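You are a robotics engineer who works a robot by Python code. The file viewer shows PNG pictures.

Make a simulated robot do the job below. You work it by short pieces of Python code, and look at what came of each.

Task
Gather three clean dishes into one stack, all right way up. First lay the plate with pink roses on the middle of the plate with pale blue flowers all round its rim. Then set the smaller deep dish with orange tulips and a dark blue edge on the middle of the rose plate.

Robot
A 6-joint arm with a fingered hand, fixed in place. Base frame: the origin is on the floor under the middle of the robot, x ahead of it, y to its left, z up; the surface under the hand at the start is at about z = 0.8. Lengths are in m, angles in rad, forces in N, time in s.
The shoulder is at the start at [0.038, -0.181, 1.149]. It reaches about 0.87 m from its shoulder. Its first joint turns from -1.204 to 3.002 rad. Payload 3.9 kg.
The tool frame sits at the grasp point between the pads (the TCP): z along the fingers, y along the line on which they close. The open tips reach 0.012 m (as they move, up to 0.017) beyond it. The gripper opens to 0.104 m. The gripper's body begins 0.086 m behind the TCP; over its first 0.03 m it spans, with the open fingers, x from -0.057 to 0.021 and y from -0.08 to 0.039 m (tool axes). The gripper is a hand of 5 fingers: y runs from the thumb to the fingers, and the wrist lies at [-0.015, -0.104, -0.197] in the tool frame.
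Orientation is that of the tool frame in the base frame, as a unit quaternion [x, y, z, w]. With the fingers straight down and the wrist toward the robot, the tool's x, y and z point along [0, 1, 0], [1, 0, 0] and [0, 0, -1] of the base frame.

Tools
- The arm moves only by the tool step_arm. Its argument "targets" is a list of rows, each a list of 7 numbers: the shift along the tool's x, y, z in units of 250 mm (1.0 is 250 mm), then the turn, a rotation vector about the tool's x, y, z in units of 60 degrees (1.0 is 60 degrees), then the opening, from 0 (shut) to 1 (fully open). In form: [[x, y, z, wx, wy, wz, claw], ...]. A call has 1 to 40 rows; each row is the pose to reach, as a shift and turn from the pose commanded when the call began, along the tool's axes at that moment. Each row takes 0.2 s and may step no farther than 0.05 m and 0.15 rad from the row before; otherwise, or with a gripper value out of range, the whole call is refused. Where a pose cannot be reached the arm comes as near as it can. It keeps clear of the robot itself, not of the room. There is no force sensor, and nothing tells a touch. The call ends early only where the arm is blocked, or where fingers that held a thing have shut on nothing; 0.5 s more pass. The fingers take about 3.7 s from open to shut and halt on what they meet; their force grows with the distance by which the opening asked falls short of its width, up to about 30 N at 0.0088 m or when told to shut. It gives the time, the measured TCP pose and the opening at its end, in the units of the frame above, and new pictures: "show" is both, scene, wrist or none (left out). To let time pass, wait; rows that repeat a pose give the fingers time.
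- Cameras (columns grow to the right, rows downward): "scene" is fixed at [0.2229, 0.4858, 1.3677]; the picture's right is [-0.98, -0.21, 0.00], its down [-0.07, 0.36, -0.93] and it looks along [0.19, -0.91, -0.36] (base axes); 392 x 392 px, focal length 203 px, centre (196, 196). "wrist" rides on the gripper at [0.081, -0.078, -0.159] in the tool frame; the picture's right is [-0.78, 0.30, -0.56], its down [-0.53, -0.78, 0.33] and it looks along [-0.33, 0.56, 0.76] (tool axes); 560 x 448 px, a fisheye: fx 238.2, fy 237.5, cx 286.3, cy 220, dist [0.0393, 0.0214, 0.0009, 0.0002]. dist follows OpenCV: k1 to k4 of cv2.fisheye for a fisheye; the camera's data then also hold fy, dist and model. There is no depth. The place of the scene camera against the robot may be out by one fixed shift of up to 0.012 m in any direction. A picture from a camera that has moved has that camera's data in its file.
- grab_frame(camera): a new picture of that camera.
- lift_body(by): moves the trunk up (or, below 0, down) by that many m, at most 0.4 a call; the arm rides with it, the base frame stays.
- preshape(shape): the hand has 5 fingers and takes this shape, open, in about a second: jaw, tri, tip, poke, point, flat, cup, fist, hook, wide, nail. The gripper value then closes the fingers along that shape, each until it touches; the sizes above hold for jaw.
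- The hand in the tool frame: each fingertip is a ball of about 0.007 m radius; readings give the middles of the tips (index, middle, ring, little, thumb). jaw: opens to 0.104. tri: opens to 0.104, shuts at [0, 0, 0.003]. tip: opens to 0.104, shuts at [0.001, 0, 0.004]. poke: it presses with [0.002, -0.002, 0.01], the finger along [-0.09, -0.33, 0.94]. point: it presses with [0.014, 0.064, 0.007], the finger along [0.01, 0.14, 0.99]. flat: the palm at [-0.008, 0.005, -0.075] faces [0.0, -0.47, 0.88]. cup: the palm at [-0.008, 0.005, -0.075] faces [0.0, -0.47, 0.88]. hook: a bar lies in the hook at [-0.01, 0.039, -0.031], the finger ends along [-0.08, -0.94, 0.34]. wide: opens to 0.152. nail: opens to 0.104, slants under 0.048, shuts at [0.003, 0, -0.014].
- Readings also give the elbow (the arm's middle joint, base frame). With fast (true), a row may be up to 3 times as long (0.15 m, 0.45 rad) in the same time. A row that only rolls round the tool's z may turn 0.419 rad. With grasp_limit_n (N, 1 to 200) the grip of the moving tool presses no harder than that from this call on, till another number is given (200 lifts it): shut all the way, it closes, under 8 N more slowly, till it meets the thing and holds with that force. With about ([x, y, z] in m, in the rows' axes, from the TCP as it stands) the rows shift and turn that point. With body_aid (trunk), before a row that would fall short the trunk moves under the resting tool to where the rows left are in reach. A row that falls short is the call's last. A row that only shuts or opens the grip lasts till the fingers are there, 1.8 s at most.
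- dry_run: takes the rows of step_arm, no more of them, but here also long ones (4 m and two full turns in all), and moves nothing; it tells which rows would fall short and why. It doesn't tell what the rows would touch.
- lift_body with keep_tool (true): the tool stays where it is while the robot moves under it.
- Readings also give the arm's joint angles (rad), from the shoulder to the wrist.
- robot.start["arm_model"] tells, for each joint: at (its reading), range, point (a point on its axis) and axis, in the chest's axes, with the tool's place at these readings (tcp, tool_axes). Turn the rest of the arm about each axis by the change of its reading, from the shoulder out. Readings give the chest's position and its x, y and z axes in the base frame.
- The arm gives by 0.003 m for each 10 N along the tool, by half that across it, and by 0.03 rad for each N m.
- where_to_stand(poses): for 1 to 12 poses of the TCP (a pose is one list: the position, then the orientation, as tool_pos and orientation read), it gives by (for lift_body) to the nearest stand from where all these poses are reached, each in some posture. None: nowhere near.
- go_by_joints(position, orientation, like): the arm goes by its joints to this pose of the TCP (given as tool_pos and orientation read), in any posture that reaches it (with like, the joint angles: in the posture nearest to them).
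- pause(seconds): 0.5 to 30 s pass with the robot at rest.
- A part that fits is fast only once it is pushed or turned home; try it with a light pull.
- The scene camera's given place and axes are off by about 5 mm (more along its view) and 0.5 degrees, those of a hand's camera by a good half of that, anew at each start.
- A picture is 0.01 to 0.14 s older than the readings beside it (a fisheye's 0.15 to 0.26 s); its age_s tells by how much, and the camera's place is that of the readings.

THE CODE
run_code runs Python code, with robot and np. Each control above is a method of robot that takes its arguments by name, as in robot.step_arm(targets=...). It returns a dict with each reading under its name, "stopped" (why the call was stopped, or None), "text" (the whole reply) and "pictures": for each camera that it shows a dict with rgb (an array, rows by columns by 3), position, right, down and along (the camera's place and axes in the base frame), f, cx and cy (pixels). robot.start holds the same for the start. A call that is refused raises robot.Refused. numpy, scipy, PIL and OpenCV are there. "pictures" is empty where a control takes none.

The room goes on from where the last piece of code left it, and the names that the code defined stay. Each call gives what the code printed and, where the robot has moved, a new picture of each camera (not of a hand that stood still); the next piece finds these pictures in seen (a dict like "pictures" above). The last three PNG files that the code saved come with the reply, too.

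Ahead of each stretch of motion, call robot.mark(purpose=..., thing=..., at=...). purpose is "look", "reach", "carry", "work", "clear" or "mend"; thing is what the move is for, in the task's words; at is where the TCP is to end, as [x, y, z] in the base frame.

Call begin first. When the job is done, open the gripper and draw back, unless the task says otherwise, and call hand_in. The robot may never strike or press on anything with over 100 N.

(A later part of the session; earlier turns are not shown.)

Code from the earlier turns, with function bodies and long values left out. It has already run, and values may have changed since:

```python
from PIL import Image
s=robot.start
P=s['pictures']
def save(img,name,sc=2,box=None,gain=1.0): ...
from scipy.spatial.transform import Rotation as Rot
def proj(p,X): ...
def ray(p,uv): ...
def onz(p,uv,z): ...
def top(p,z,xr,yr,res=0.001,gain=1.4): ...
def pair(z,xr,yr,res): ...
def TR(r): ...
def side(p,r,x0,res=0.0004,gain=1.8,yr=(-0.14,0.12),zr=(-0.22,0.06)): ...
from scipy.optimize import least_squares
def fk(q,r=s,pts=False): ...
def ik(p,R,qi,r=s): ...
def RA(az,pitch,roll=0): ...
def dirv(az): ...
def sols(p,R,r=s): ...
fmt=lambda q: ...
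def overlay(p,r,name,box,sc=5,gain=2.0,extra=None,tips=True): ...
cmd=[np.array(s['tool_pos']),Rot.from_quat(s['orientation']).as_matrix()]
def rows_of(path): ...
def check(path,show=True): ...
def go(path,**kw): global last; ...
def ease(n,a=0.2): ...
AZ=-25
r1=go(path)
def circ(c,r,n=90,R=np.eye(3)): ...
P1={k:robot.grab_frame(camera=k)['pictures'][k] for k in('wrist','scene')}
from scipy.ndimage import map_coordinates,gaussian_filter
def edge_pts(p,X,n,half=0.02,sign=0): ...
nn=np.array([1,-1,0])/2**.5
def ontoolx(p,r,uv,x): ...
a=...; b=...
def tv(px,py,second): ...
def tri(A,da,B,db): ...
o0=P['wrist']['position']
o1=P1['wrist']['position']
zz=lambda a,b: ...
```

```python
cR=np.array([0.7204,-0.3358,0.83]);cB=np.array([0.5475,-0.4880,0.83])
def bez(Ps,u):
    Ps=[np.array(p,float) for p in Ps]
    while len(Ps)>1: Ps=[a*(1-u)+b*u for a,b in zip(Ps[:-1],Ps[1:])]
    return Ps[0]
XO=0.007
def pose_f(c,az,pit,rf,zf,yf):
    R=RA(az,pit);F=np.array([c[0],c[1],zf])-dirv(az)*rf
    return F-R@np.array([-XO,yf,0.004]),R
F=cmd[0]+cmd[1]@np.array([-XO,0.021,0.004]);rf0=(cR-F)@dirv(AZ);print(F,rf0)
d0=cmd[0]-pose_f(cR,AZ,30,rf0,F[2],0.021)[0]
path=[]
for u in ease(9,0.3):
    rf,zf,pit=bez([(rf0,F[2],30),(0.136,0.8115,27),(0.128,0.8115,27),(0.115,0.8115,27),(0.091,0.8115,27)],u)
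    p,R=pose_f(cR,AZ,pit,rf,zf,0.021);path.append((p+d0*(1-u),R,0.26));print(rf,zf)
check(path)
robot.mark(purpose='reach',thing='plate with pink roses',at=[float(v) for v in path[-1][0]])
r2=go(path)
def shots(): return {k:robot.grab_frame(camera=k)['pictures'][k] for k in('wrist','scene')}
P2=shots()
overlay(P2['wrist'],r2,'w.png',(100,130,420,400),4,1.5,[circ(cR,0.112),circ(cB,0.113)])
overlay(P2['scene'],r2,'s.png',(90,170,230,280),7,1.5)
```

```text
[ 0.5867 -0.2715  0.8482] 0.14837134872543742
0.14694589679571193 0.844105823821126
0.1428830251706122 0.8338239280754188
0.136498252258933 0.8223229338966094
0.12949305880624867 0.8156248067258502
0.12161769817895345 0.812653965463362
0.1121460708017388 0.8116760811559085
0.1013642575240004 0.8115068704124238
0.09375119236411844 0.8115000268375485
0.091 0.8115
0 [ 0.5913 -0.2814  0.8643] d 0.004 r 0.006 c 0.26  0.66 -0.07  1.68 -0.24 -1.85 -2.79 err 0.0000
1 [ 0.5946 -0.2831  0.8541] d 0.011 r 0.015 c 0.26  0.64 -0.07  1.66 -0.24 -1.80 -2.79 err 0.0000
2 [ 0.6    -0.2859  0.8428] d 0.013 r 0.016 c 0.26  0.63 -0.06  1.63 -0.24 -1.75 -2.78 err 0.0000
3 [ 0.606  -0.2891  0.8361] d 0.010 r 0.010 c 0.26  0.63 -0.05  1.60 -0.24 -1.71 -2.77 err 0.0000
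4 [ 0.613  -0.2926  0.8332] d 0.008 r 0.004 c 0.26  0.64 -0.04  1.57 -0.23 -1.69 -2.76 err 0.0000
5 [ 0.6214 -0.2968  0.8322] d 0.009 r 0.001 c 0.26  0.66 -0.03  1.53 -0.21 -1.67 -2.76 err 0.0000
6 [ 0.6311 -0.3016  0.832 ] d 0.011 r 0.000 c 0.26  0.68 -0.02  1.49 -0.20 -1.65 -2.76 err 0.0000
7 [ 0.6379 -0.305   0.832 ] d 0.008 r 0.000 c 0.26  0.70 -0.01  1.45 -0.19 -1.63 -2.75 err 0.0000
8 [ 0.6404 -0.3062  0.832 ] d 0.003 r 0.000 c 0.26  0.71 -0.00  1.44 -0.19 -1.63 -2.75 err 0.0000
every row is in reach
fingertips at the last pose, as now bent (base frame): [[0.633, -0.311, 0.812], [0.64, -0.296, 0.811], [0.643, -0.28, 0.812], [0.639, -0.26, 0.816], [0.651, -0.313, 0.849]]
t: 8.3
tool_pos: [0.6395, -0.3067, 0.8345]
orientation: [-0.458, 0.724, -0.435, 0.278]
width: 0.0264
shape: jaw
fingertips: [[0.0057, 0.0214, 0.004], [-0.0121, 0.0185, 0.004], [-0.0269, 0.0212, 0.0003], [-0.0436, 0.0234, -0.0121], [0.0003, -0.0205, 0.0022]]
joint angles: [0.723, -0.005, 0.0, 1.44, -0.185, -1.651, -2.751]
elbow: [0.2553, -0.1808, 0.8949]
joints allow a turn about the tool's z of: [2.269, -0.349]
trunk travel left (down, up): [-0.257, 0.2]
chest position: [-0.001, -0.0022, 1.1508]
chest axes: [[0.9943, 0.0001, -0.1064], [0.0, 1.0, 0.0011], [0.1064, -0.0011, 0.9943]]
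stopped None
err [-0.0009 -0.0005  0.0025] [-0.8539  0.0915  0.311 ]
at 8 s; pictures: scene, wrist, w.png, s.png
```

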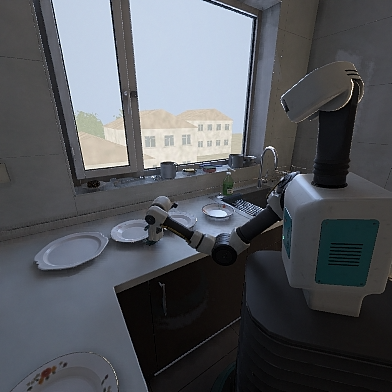

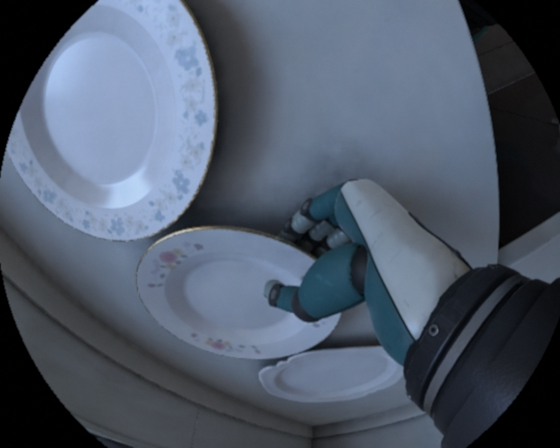

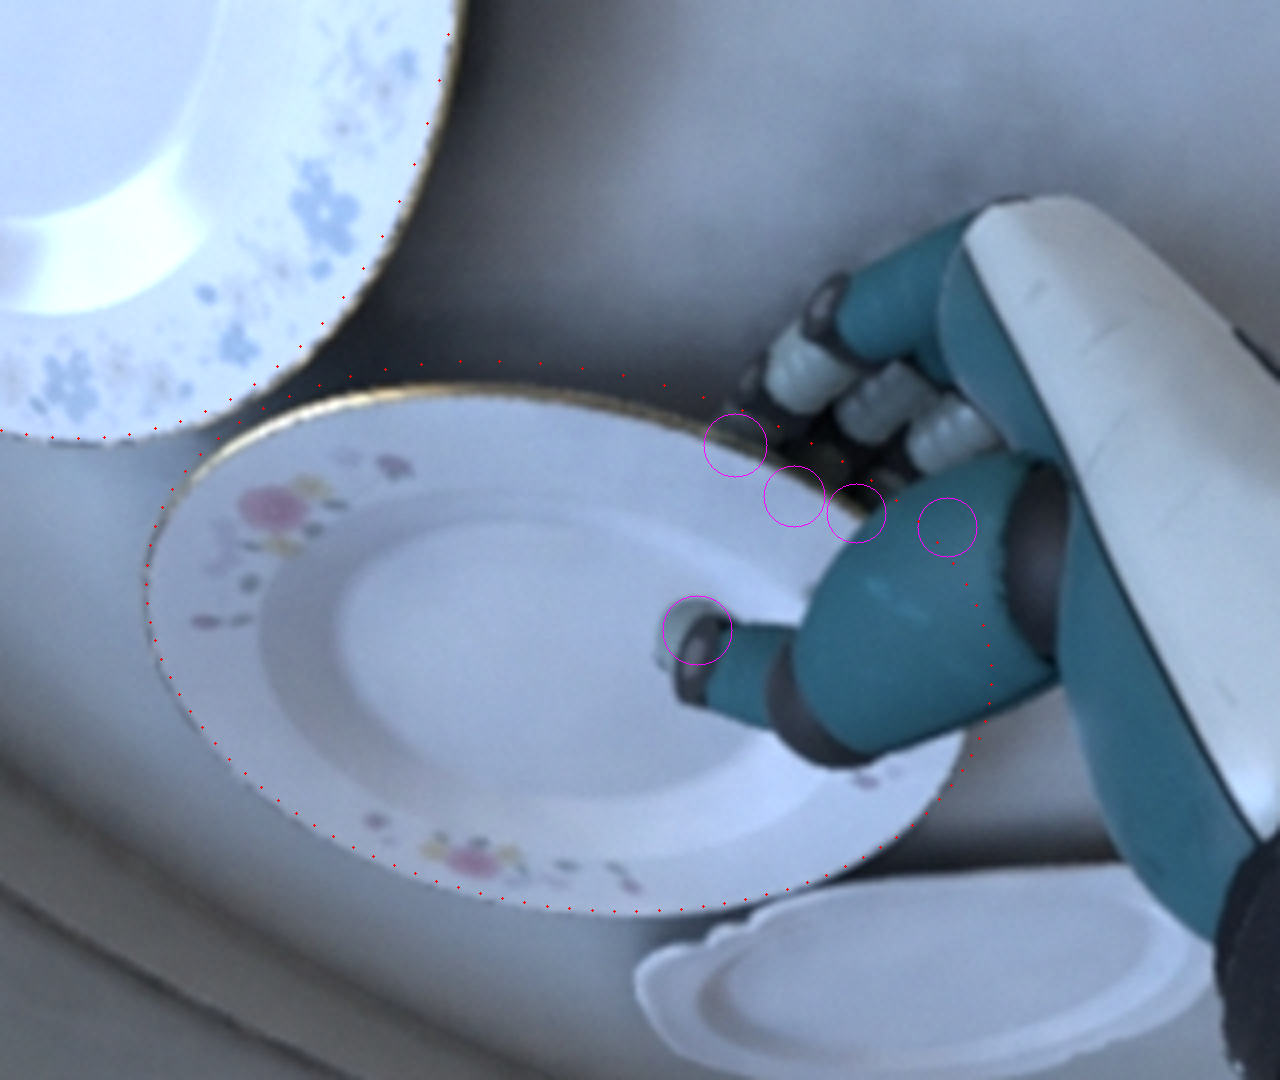

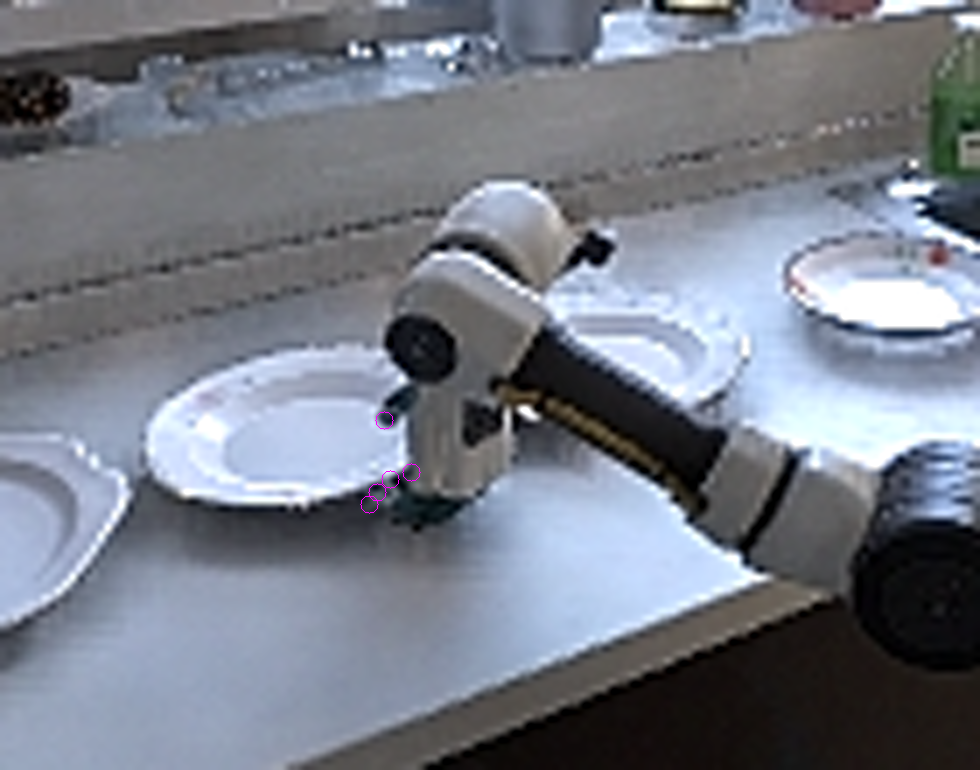

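```python
def Rn(n):
    n=np.array(n,float);n/=np.linalg.norm(n);ax=np.cross([0,0,1],n);sn=np.linalg.norm(ax)
    return np.eye(3) if sn<1e-9 else Rot.from_rotvec(ax/sn*np.arctan2(sn,n[2])).as_matrix()
def resid(p,uv,c,n,r):
    C=proj(p,circ(c,r,1440,Rn(n)));T=np.roll(C,-1,0)-np.roll(C,1,0);T/=np.linalg.norm(T,axis=1)[:,None]
    k=np.argmin(((uv[:,None]-C[None])**2).sum(2),1);d=uv-C[k]
    return d[:,0]*T[k,1]-d[:,1]*T[k,0]
def fit(obs,c,n,r,free='xyzab'):
    names='xyzabr';x0=np.r_[c,n[0]/n[2],n[1]/n[2],r];m=[names.index(k) for k in free]
    def un(x):
        v=x0.copy();v[m]=x;nn=np.r_[v[3:5],1];return v[:3],nn/np.linalg.norm(nn),v[5]
    o=least_squares(lambda x:np.concatenate([resid(p,np.array(uv,float),*un(x)) for p,uv in obs]),x0[m],loss='soft_l1',f_scale=0.5,x_scale=0.01,diff_step=None)
    return (*un(o.x),np.sqrt(np.mean(o.fun**2)))
def un_z(pts,box,sc): return (np.array(pts,float)+.5)/sc-.5+np.array(box[:2])
uv=un_z([(143,590),(160,520),(200,463),(260,418),(340,391),(430,382),(520,387),(620,405),(700,430),(780,463),(860,508),(966,740),(940,795),(880,852),(800,888),(700,910),(620,916),(520,908),(420,882),(330,840),(250,780),(190,715),(155,655)],(100,130),4)
print('rose now',fit([(P2['wrist'],uv)],cR,[0,0,1],0.113))
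uv1=un_z([(101,545),(118,487),(160,443),(220,420),(290,414),(380,426),(460,454),(540,500),(595,548),(608,680),(560,725),(500,750),(420,762),(330,753),(250,727),(180,682),(125,620)],(100,100),3)
print('rose before',fit([(P1['wrist'],uv1)],cR,[0,0,1],0.113))
ub1=un_z([(232,0),(258,70),(273,150),(274,230),(258,315),(222,388),(170,435),(100,458),(40,461),(0,455)],(100,100),3)
def rimpts(p,c,r,n=(0,0,1),half=0.006,N=72,sign=-1):
    X=circ(c,r,N,Rn(n));return edge_pts(p,X,(X-c)/r,half,sign)
for nm,p in(('w0',P['wrist']),('w1',P1['wrist']),('w2',P2['wrist'])):
    u=rimpts(p,cB,0.113);print('blue',nm,fit([(p,u)],cB,[0,0,1],0.113,'xyr'))
print(fit([(p,rimpts(p,cB,0.113)) for p in(P['wrist'],P1['wrist'],P2['wrist'])],cB,[0,0,1],0.113,'xyzr'))
print(fit([(p,rimpts(p,cR,0.112)) for p in(P['wrist'],P1['wrist'])],cR,[0,0,1],0.112,'xyzr'))
t,R=TR(r2);print(np.array(r2['fingertips'])@R.T+t)
```

```text
rose now (array([ 0.7284, -0.3389,  0.8284]), array([ 0.0054, -0.0209,  0.9998]), np.float64(0.113), np.float64(0.47934905723443244))
rose before (array([ 0.7197, -0.3355,  0.8304]), array([-0.004 , -0.0123,  0.9999]), np.float64(0.113), np.float64(0.46718104497769125))
blue w0 (array([ 0.5465, -0.4858,  0.83  ]), array([0., 0., 1.]), np.float64(0.11212924680304596), np.float64(1.0682817061637833))
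blue w1 (array([ 0.5466, -0.4842,  0.83  ]), array([0., 0., 1.]), np.float64(0.1119022349231681), np.float64(1.6726157256355787))
blue w2 (array([ 0.5507, -0.4839,  0.83  ]), array([0., 0., 1.]), np.float64(0.10989908869539307), np.float64(0.4276216067127902))
(array([ 0.5488, -0.4883,  0.8261]), array([0., 0., 1.]), np.float64(0.11433756859477552), np.float64(1.5651301813069298))
(array([ 0.7187, -0.3341,  0.8313]), array([0., 0., 1.]), np.float64(0.11084916758945793), np.float64(0.9936863952641422))
[[ 0.6313 -0.309   0.8137]
 [ 0.6401 -0.2935  0.8163]
 [ 0.6423 -0.2782  0.8157]
 [ 0.6385 -0.258   0.8196]
 [ 0.6498 -0.3119  0.8516]]
at 8 s; pictures: none, as the robot has not moved
```

```python
p0=cmd[0].copy();R=cmd[1]
path=[(p0+dirv(AZ)*a+[0,0,b],R,0.26) for a,b in((0.001,-0.0025),(0.004,-0.0035),(0.008,-0.0035),(0.0105,-0.0035))]
robot.mark(purpose='reach',thing='plate with pink roses',at=[float(v) for v in path[-1][0]])
r3=go(path)
P3=shots()
t,R=TR(r3);print(np.array(r3['fingertips'])@R.T+t)
print('blue',fit([(P3['wrist'],rimpts(P3['wrist'],cB,0.113))],cB,[0,0,1],0.112,'xyzab'))
print('blue w2',fit([(P2['wrist'],rimpts(P2['wrist'],cB,0.113))],cB,[0,0,1],0.112,'xyzab'))
overlay(P3['wrist'],r3,'w.png',(100,130,420,400),4,1.5,[circ(np.array([0.7284,-0.3389,0.8284]),0.113,R=Rn([0.0054,-0.0209,1])),circ(cB,0.113)])
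```

```text
t: 9.6
tool_pos: [0.6455, -0.311, 0.8339]
orientation: [-0.458, 0.726, -0.433, 0.277]
width: 0.0266
shape: jaw
fingertips: [[0.0057, 0.0214, 0.004], [-0.0114, 0.0194, 0.004], [-0.0269, 0.0212, 0.0003], [-0.0436, 0.0234, -0.0121], [0.0003, -0.0205, 0.0022]]
joint angles: [0.75, 0.005, 0.0, 1.389, -0.171, -1.635, -2.749]
elbow: [0.2591, -0.184, 0.9007]
joints allow a turn about the tool's z of: [2.269, -0.349]
trunk travel left (down, up): [-0.257, 0.2]
chest position: [-0.0017, -0.0005, 1.1523]
chest axes: [[0.9944, 0.0, -0.1053], [0.0001, 1.0, 0.0007], [0.1053, -0.0007, 0.9944]]
stopped None
err [-0.0044 -0.0004  0.0054] [-1.1717  0.1332  0.4297]
[[ 0.6372 -0.3132  0.8131]
 [ 0.6453 -0.2982  0.815 ]
 [ 0.6482 -0.2824  0.8152]
 [ 0.6446 -0.2622  0.8192]
 [ 0.6558 -0.3163  0.8509]]
blue (array([ 0.55  , -0.4866,  0.8292]), array([ 0.0163, -0.0001,  0.9999]), np.float64(0.112), np.float64(0.9046314901797545))
blue w2 (array([ 0.551 , -0.4863,  0.8287]), array([ 0.0106, -0.004 ,  0.9999]), np.float64(0.112), np.float64(0.4009634431855255))
at 10 s; pictures: scene, wrist, w.png
```

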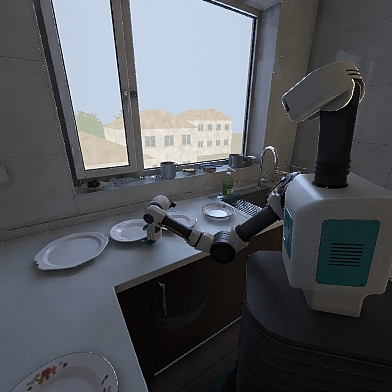

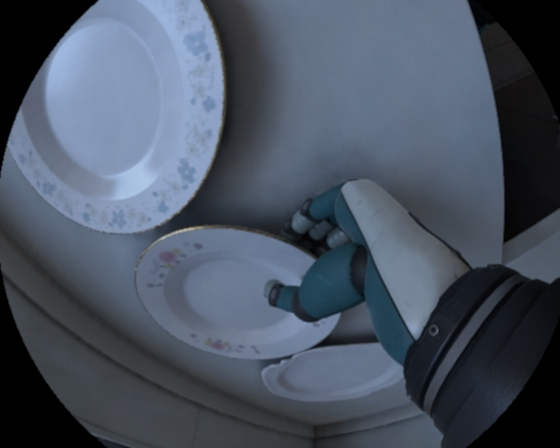

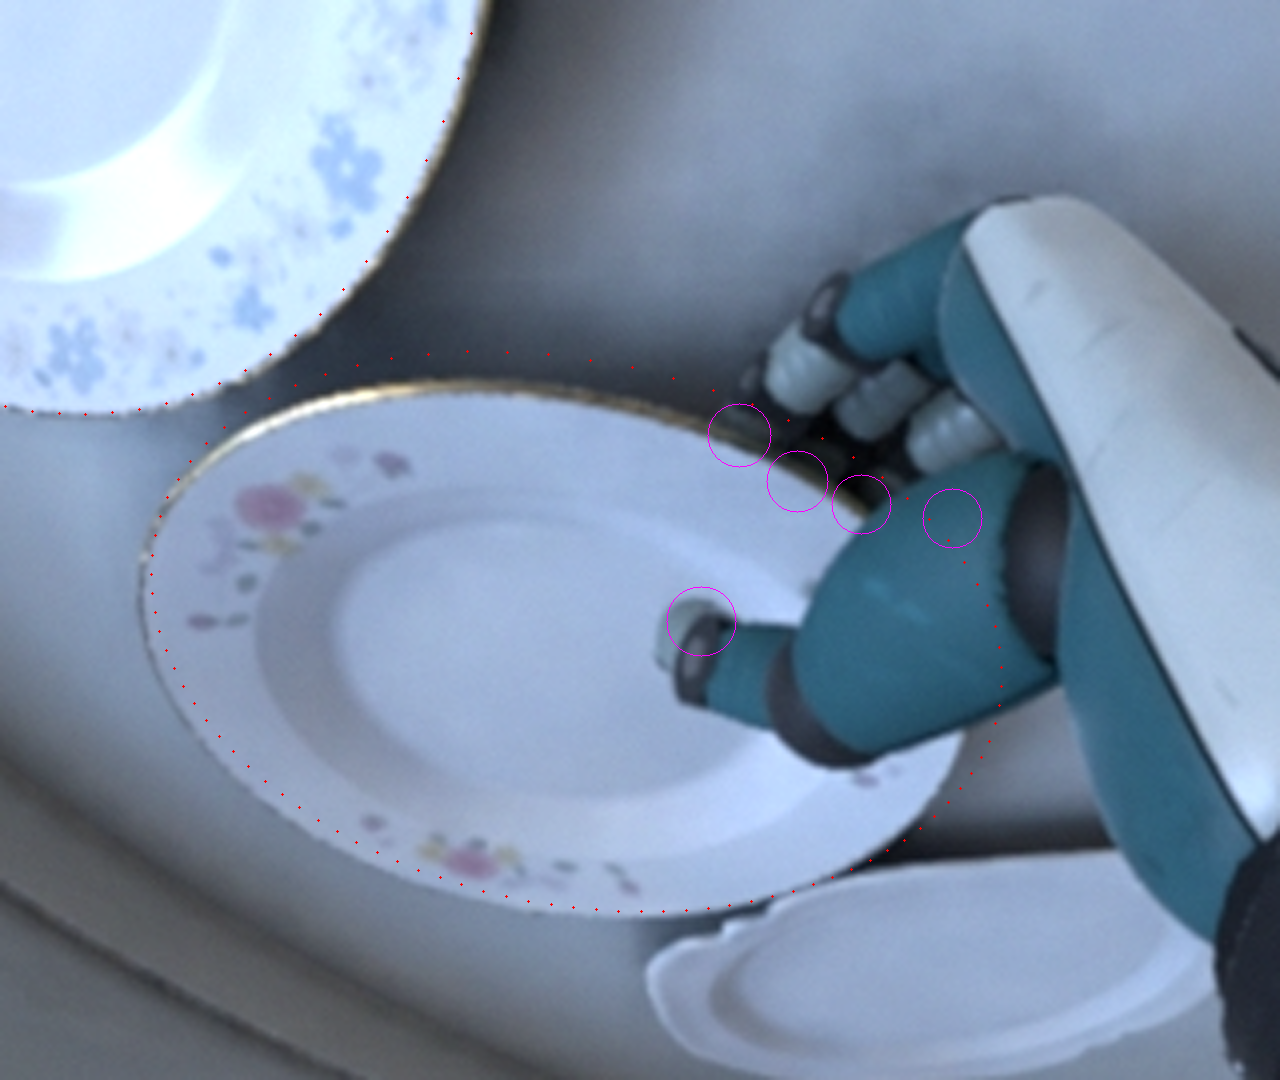

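```python
uv=un_z([(138,590),(156,520),(196,462),(258,415),(340,388),(430,379),(520,384),(620,402),(700,427),(780,460),(860,506),(963,740),(936,797),(876,855),(800,891),(700,913),(620,919),(520,911),(420,886),(328,843),(247,783),(186,717),(150,655)],(100,130),4)
c3=fit([(P3['wrist'],uv)],cR,[0,0,1],0.113);print(c3)
print(P3['wrist']['position'],r3['pictures']['wrist']['position'])
cR2=c3[0].copy()
Fc=cmd[0]+cmd[1]@np.array([-XO,0.021,0.004]);print('cmd tips',Fc,(cR2-Fc)@dirv(AZ),(cR2-Fc)@cmd[1][:,0])
path=[]
for rf,zf,pit in((0.101,0.8135,30),(0.102,0.8125,34),(0.102,0.8105,37),(0.100,0.8098,38),(0.096,0.8098,38),(0.0935,0.8098,38)):
    p,R=pose_f(cR2,AZ,pit,rf,zf,0.021);path.append((p,R,0.26))
check(path)
robot.mark(purpose='mend',thing='plate with pink roses',at=[float(v) for v in path[-1][0]])
r4=go(path)
P4=shots()
t,R=TR(r4);print(np.array(r4['fingertips'])@R.T+t)
overlay(P4['wrist'],r4,'w.png',(100,130,420,400),4,1.5,[circ(c3[0],0.113,R=Rn(c3[1])),circ(cB,0.113)])
```

```text
(array([ 0.7368, -0.3441,  0.8281]), array([-0.0006, -0.0211,  0.9998]), np.float64(0.113), np.float64(0.47023087435529687))
[ 0.519  -0.3417  0.9775] [ 0.519  -0.3418  0.9776]
cmd tips [ 0.6474 -0.3018  0.808 ] 0.09881787578018991 0.0005683757382653205
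0 [ 0.6486 -0.3107  0.8337] d 0.005 r 0.052 c 0.26  0.78  0.02  1.35 -0.14 -1.65 -2.75 err 0.0000
1 [ 0.649  -0.3109  0.8321] d 0.002 r 0.070 c 0.26  0.82  0.03  1.29 -0.11 -1.70 -2.75 err 0.0000
2 [ 0.6499 -0.3113  0.8297] d 0.003 r 0.052 c 0.26  0.86  0.04  1.24 -0.08 -1.73 -2.75 err 0.0000
3 [ 0.652  -0.3123  0.8288] d 0.002 r 0.017 c 0.26  0.88  0.05  1.20 -0.07 -1.74 -2.75 err 0.0000
4 [ 0.6557 -0.314   0.8288] d 0.004 r 0.000 c 0.26  0.89  0.05  1.18 -0.07 -1.73 -2.75 err 0.0000
5 [ 0.6579 -0.315   0.8288] d 0.002 r 0.000 c 0.26  0.90  0.05  1.16 -0.06 -1.72 -2.75 err 0.0000
every row is in reach
fingertips at the last pose, as now bent (base frame): [[0.646, -0.318, 0.809], [0.654, -0.303, 0.81], [0.658, -0.287, 0.811], [0.655, -0.268, 0.817], [0.672, -0.323, 0.843]]
t: 11.4
tool_pos: [0.6569, -0.3159, 0.8319]
orientation: [-0.482, 0.76, -0.367, 0.235]
width: 0.0267
shape: jaw
fingertips: [[0.0057, 0.0214, 0.004], [-0.0112, 0.0212, 0.0043], [-0.027, 0.0222, -0.0011], [-0.0434, 0.0242, -0.0126], [0.0003, -0.0205, 0.0022]]
joint angles: [0.897, 0.045, 0.0, 1.192, -0.068, -1.745, -2.752]
elbow: [0.2946, -0.1958, 0.9361]
joints allow a turn about the tool's z of: [2.443, -0.349]
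trunk travel left (down, up): [-0.257, 0.2]
chest position: [-0.0006, -0.0014, 1.1522]
chest axes: [[0.9943, 0.0002, -0.1068], [-0.0001, 1.0, 0.0012], [0.1068, -0.0012, 0.9943]]
stopped None
err [-0.001  -0.0009  0.0031] [-0.3242 -0.0117  0.2394]
[[ 0.6453 -0.3167  0.8126]
 [ 0.6528 -0.3015  0.8126]
 [ 0.6552 -0.2852  0.8153]
 [ 0.6528 -0.266   0.8209]
 [ 0.6698 -0.3224  0.8466]]
at 11 s; pictures: scene, wrist, w.png
```

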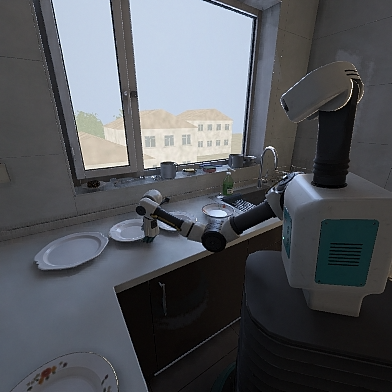

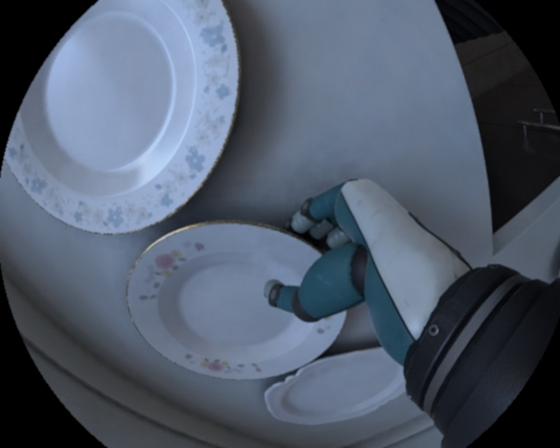

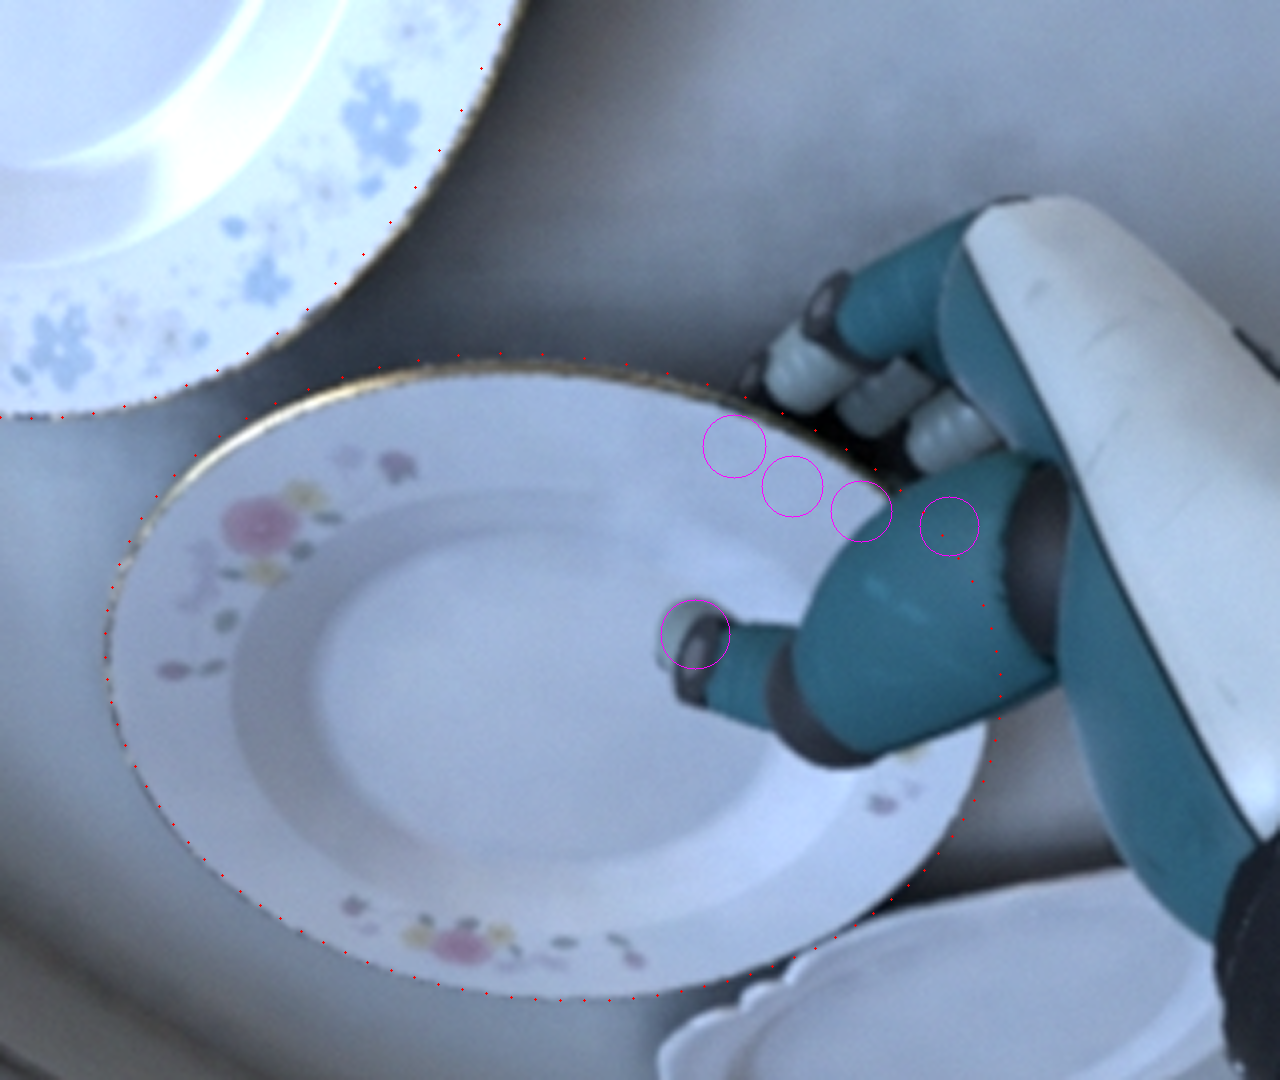

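```python
uv=un_z([(104,660),(118,565),(165,490),(230,430),(320,388),(420,365),(520,360),(620,369),(700,390),(780,420),(860,466),(986,740),(965,815),(915,885),(840,940),(740,981),(650,998),(540,1001),(430,987),(330,953),(235,895),(165,822),(120,745)],(100,130),4)
c4=fit([(P4['wrist'],uv)],cR,[0,0,1],0.113);print(c4)
t,R=TR(r4);W=np.array(r4['fingertips'])@R.T+t
print(np.linalg.norm((W-c4[0])[:,:2],axis=1),W[:,2]-c4[0][2])
print('blue',fit([(P4['wrist'],rimpts(P4['wrist'],cB,0.113))],cB,[0,0,1],0.112,'xyzab'))
a=top(P['wrist'],0.828,(0.40,1.07),(-0.64,0.03),0.0009,1.4);b=top(P4['wrist'],0.828,(0.40,1.07),(-0.64,0.03),0.0009,1.3)
Image.fromarray(np.hstack([a,b])).save('a.png')
overlay(P4['scene'],r4,'s.png',(90,170,230,280),7,1.5)
```

```text
(array([ 0.7382, -0.3447,  0.8285]), array([-0.0072, -0.0213,  0.9997]), np.float64(0.113), np.float64(0.4962796203436828))
[0.097  0.0957 0.1022 0.1161 0.072 ] [-0.0159 -0.0159 -0.0132 -0.0076  0.0181]
blue (array([ 0.5495, -0.4858,  0.8309]), array([0.0503, 0.0002, 0.9987]), np.float64(0.112), np.float64(0.47402639329815216))
at 11 s; pictures: a.png, s.png
```

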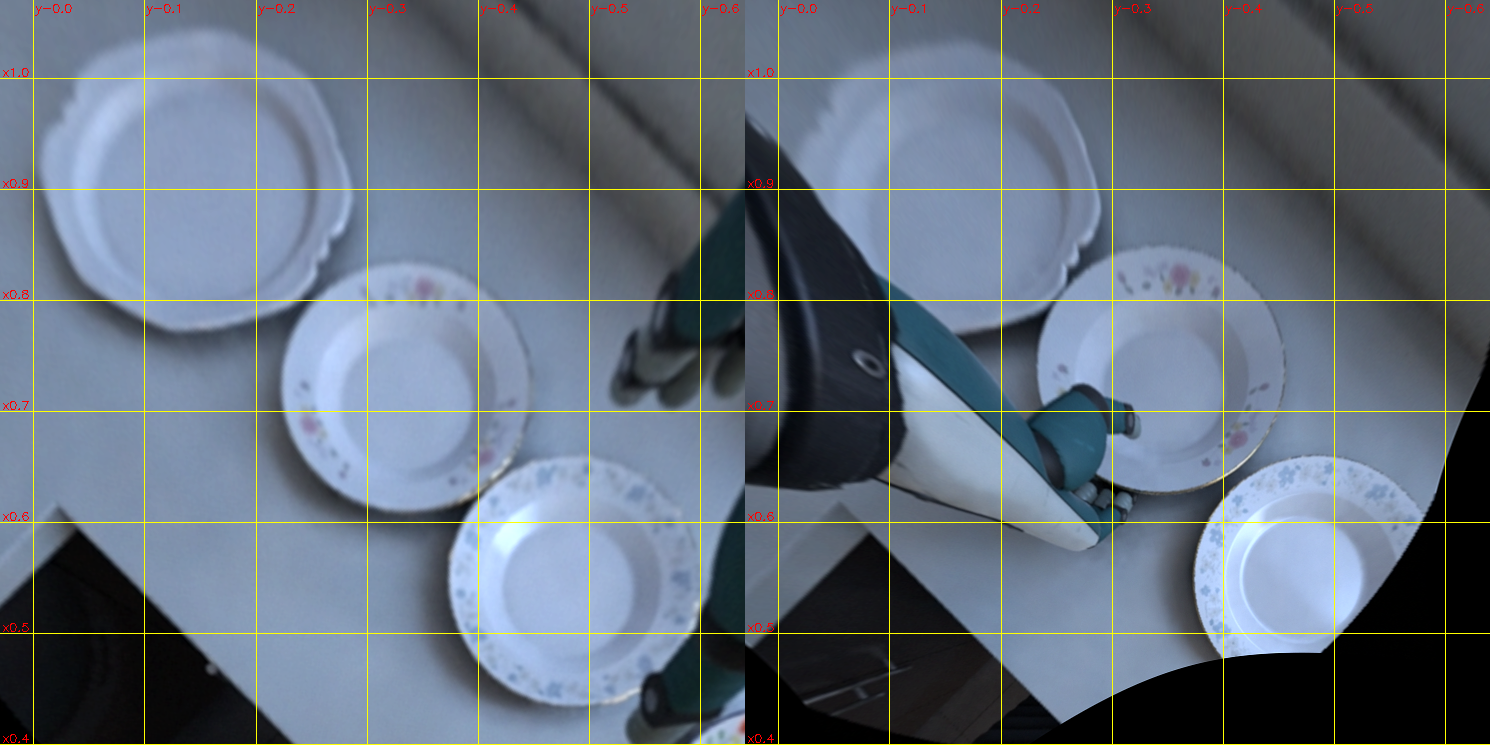

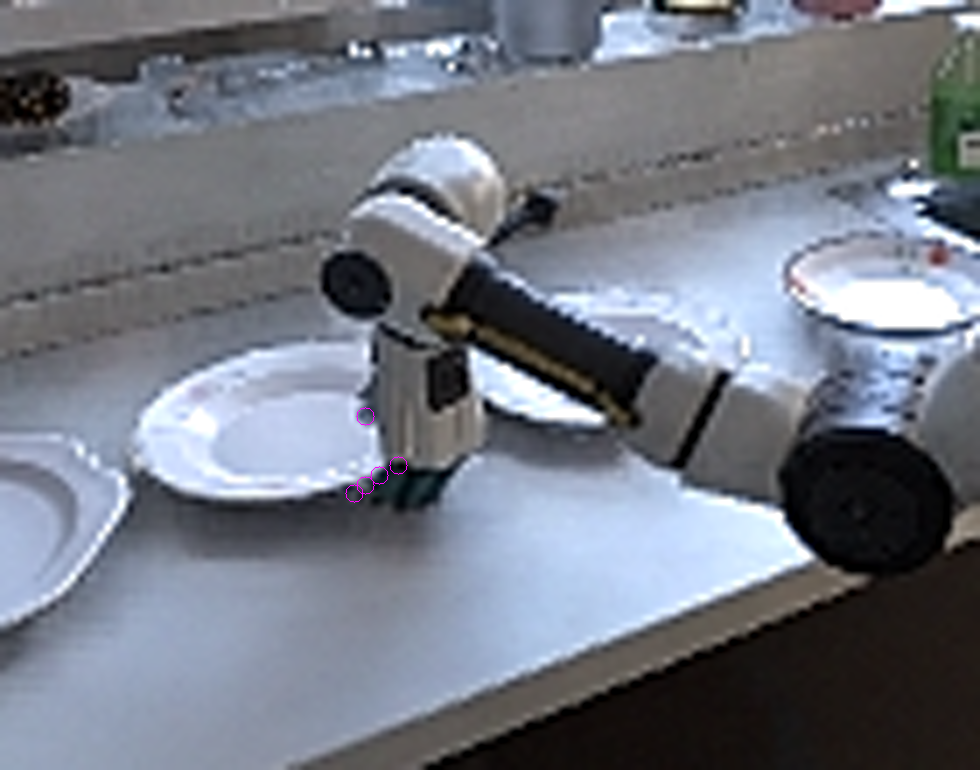

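```python
p0=cmd[0].copy();R=cmd[1]
p1=p0+[0,0,0.002]-dirv(AZ)*0.001
path=[(p1,R,0.2),(p1,R,0.0),(p1,R,0.0)]
robot.mark(purpose='reach',thing='plate with pink roses',at=[float(v) for v in p1])
r5=go(path)
P5=shots()
t,R=TR(r5);print(np.array(r5['fingertips'])@R.T+t)
overlay(P5['wrist'],r5,'w.png',(100,130,420,400),4,1.5,[circ(c4[0],0.113,R=Rn(c4[1])),circ(cB,0.113)])
```

```text
t: 12.8
tool_pos: [0.6564, -0.3163, 0.8291]
orientation: [-0.482, 0.758, -0.371, 0.234]
width: 0.012
shape: jaw
fingertips: [[0.0018, 0.0111, 0.0026], [-0.0107, 0.0118, 0.0025], [-0.0268, 0.0129, -0.0009], [-0.0432, 0.0161, -0.0125], [-0.0004, -0.0003, -0.0027]]
joint angles: [0.887, 0.04, 0.0, 1.208, -0.082, -1.744, -2.752]
elbow: [0.2944, -0.1951, 0.9345]
joints allow a turn about the tool's z of: [2.443, -0.349]
trunk travel left (down, up): [-0.257, 0.2]
chest position: [0.0011, -0.0028, 1.1519]
chest axes: [[0.9941, 0.0003, -0.1088], [0.0, 1.0, 0.0022], [0.1088, -0.0022, 0.9941]]
stopped None
err [-0.0006 -0.0017 -0.0017] [ 0.0527  0.2426 -0.0216]
[[ 0.6513 -0.3159  0.8188]
 [ 0.6562 -0.3044  0.8182]
 [ 0.66   -0.2884  0.8194]
 [ 0.6569 -0.2688  0.824 ]
 [ 0.6548 -0.3151  0.831 ]]
at 13 s; pictures: scene, wrist, w.png
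```

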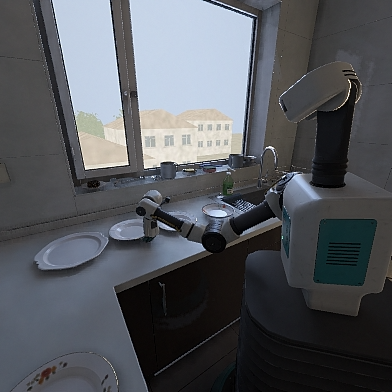

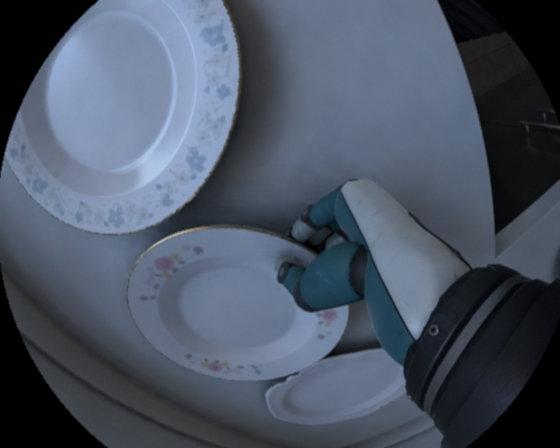

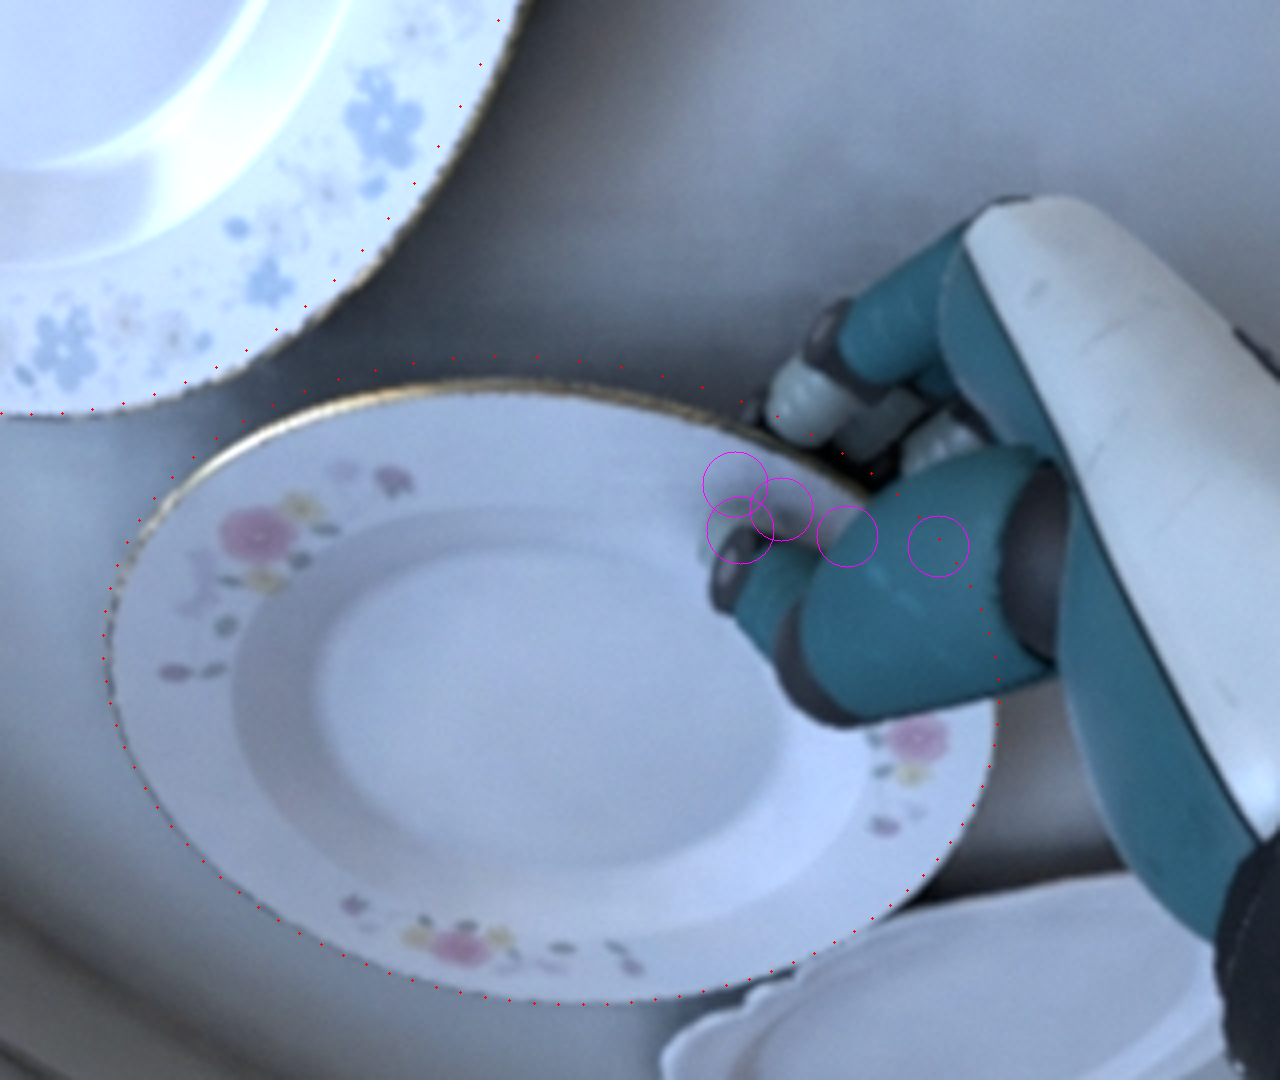

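```python
p0=cmd[0].copy()
path=[(p0+np.array([0,0,0.045])*u+dirv(AZ-40)*0.004*u,RA(AZ,38-12*u),0.0) for u in ease(7,0.35)]
robot.mark(purpose='carry',thing='plate with pink roses',at=[float(v) for v in cB-dirv(-45)*0.09+[0,0,0.015]])
r6=go(path)
P6=shots()
t,R=TR(r6);print(np.array(r6['fingertips'])@R.T+t)
overlay(P6['wrist'],r6,'w.png',(80,100,420,400),4,1.5)
overlay(P6['scene'],r6,'s.png',(90,170,230,280),7,1.5)
```

```text
t: 14.6
tool_pos: [0.6584, -0.3196, 0.8758]
orientation: [-0.453, 0.717, -0.448, 0.284]
width: 0.0074
shape: jaw
fingertips: [[0.0024, 0.0108, 0.0033], [-0.0116, 0.0102, 0.0029], [-0.0263, 0.0085, -0.001], [-0.0424, 0.0141, -0.0129], [0.0007, -0.0027, 0.0006]]
joint angles: [0.812, 0.014, 0.0, 1.414, -0.185, -1.681, -2.768]
elbow: [0.274, -0.1872, 0.9162]
joints allow a turn about the tool's z of: [2.269, -0.175]
trunk travel left (down, up): [-0.257, 0.2]
chest position: [0.0012, -0.0028, 1.1519]
chest axes: [[0.9941, 0.0002, -0.1089], [0.0, 1.0, 0.0023], [0.1089, -0.0023, 0.9941]]
stopped None
err [-0.0003 -0.0014 -0.    ] [0.0462 0.3088 0.2376]
[[ 0.6558 -0.321   0.8646]
 [ 0.6617 -0.3083  0.8654]
 [ 0.6655 -0.2938  0.8686]
 [ 0.6605 -0.2737  0.8688]
 [ 0.6597 -0.321   0.878 ]]
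at 15 s; pictures: scene, wrist, w.png, s.png
```

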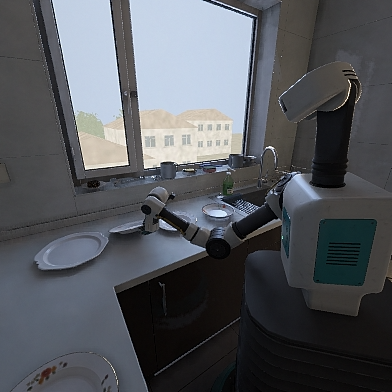

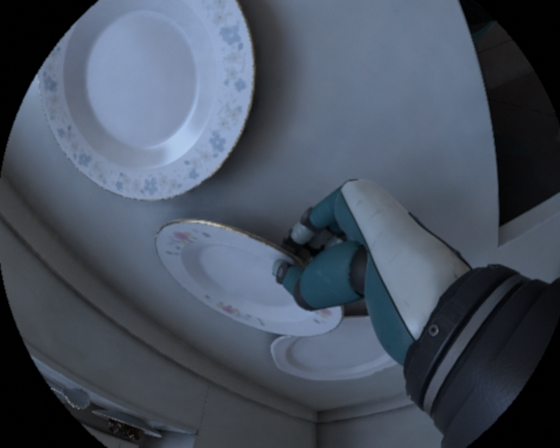

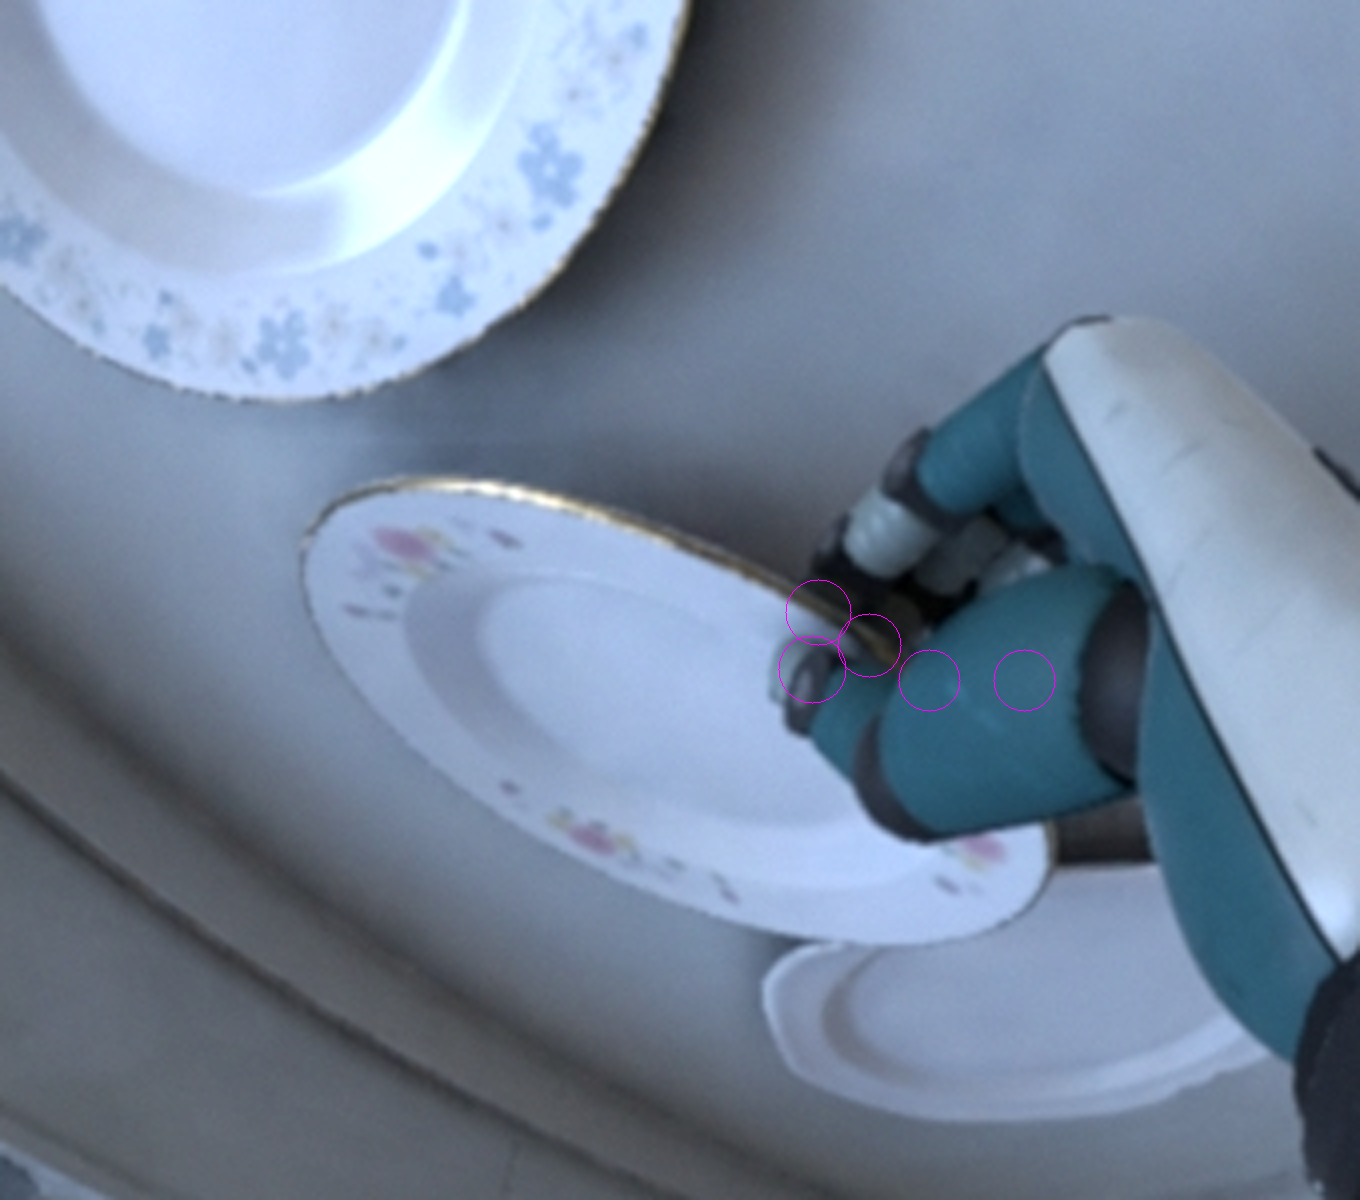

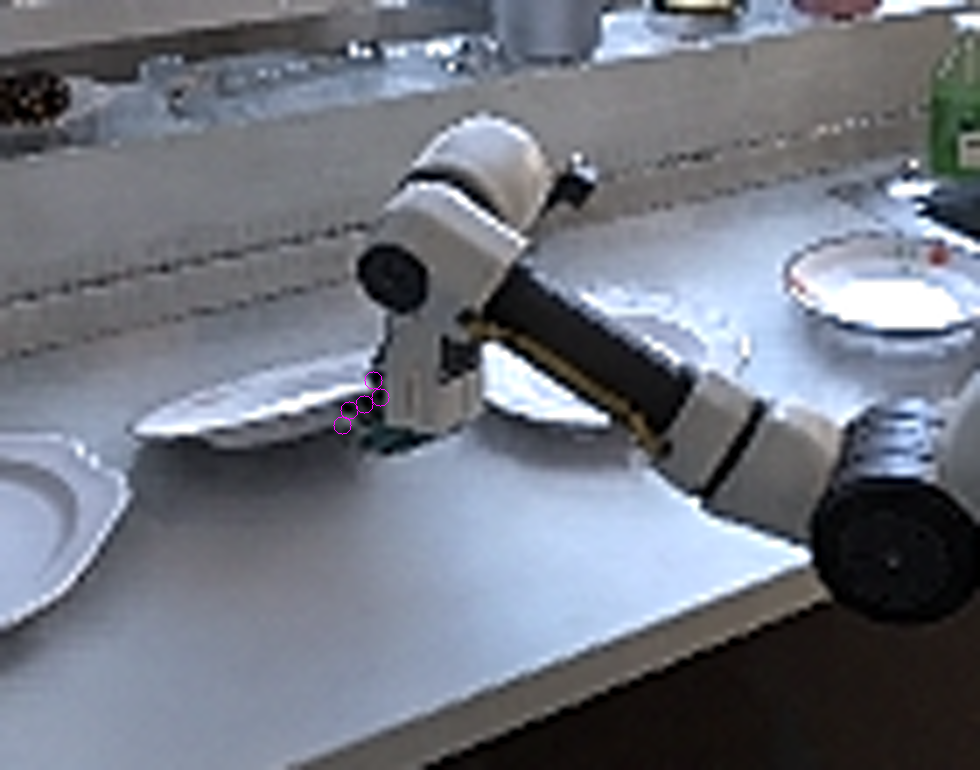

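```python
def report(c,n,r):
    t,R=TR(r);W=np.array(r['fingertips'])@R.T+t;D=W-c;h=D@n
    print('tip radii',np.linalg.norm(D-np.outer(h,n),axis=1),'heights',h)
    nt=R.T@n;ct=R.T@(c-t)
    print('tilt',np.degrees(np.arccos(n[2])),'toward az',np.degrees(np.arctan2(n[1],n[0])),'| in tool: c',ct,'n',nt,'pitch for level',np.degrees(np.arctan2(-nt[2],-nt[1])))
    return ct,nt
uv=un_z([(301,565),(315,520),(360,487),(430,475),(510,482),(600,505),(700,542),(780,578),(860,620),(1055,850),(1040,897),(990,930),(900,945),(800,937),(700,912),(600,876),(500,820),(420,760),(355,690),(315,625)],(80,100),4)
us=un_z([(133,431),(200,385),(280,359),(350,350),(200,432),(280,417),(350,393)],(90,170),7)
c6=fit([(P6['wrist'],uv)],c4[0]+[0,0,0.02],[0.28,-0.13,1],0.113);print(c6);report(c6[0],c6[1],r6)
print(fit([(P6['wrist'],uv),(P6['scene'],us)],c6[0],c6[1],0.113))
print('lowest foot',circ(c6[0]-0.027*c6[1],0.058,R=Rn(c6[1]))[:,2].min())
```

```text
(array([ 0.7432, -0.35  ,  0.8478]), array([ 0.2452, -0.2222,  0.9437]), np.float64(0.113), np.float64(0.2887180308916676))
tip radii [0.0928 0.0923 0.0973 0.1131 0.0934] heights [-0.012  -0.0126 -0.0118 -0.0174  0.0016]
tilt 19.32216335143893 toward az -42.183216567119544 | in tool: c [-0.0089 -0.014   0.0928] n [ 0.0944 -0.9872 -0.1282] pitch for level 7.401519522380321
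(array([ 0.7431, -0.35  ,  0.8479]), array([ 0.2449, -0.2221,  0.9438]), np.float64(0.113), np.float64(0.32898557859590105))
lowest foot 0.8031213515300335
at 15 s; pictures: none, as the robot has not moved
```

```python
p0=cmd[0].copy()
path=[(p0+np.array([0,0,0.042])*u+dirv(-120)*0.012*u*u,RA(AZ-3*u,26-24*u),0.0) for u in ease(8,0.35)]
check(path,False)
r7=go(path)
P7=shots()
overlay(P7['wrist'],r7,'w.png',(80,100,420,400),4,1.5)
overlay(P7['scene'],r7,'s.png',(90,170,230,280),7,1.5)
```

```text
every row is in reach
fingertips at the last pose, as now bent (base frame): [[0.654, -0.333, 0.907], [0.66, -0.321, 0.907], [0.664, -0.306, 0.908], [0.66, -0.287, 0.903], [0.652, -0.331, 0.92]]
t: 16.8
tool_pos: [0.652, -0.3297, 0.9159]
orientation: [-0.372, 0.617, -0.594, 0.357]
width: 0.0073
shape: jaw
fingertips: [[0.0024, 0.0108, 0.0033], [-0.0116, 0.0102, 0.0029], [-0.0268, 0.0071, -0.0008], [-0.0426, 0.0127, -0.0133], [-0.0002, -0.0048, 0.0008]]
joint angles: [0.62, -0.042, 0.0, 1.618, -0.428, -1.321, -2.721]
elbow: [0.2257, -0.1675, 0.8751]
joints allow a turn about the tool's z of: [2.094, -0.698]
trunk travel left (down, up): [-0.257, 0.2]
chest position: [0.0011, -0.0028, 1.1519]
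chest axes: [[0.9941, 0.0003, -0.1088], [0.0, 1.0, 0.0023], [0.1088, -0.0023, 0.9941]]
stopped None
err [-0.0007 -0.0011 -0.0019] [-0.2243 -0.0929 -0.0836]
at 17 s; pictures: scene, wrist, w.png, s.png
```

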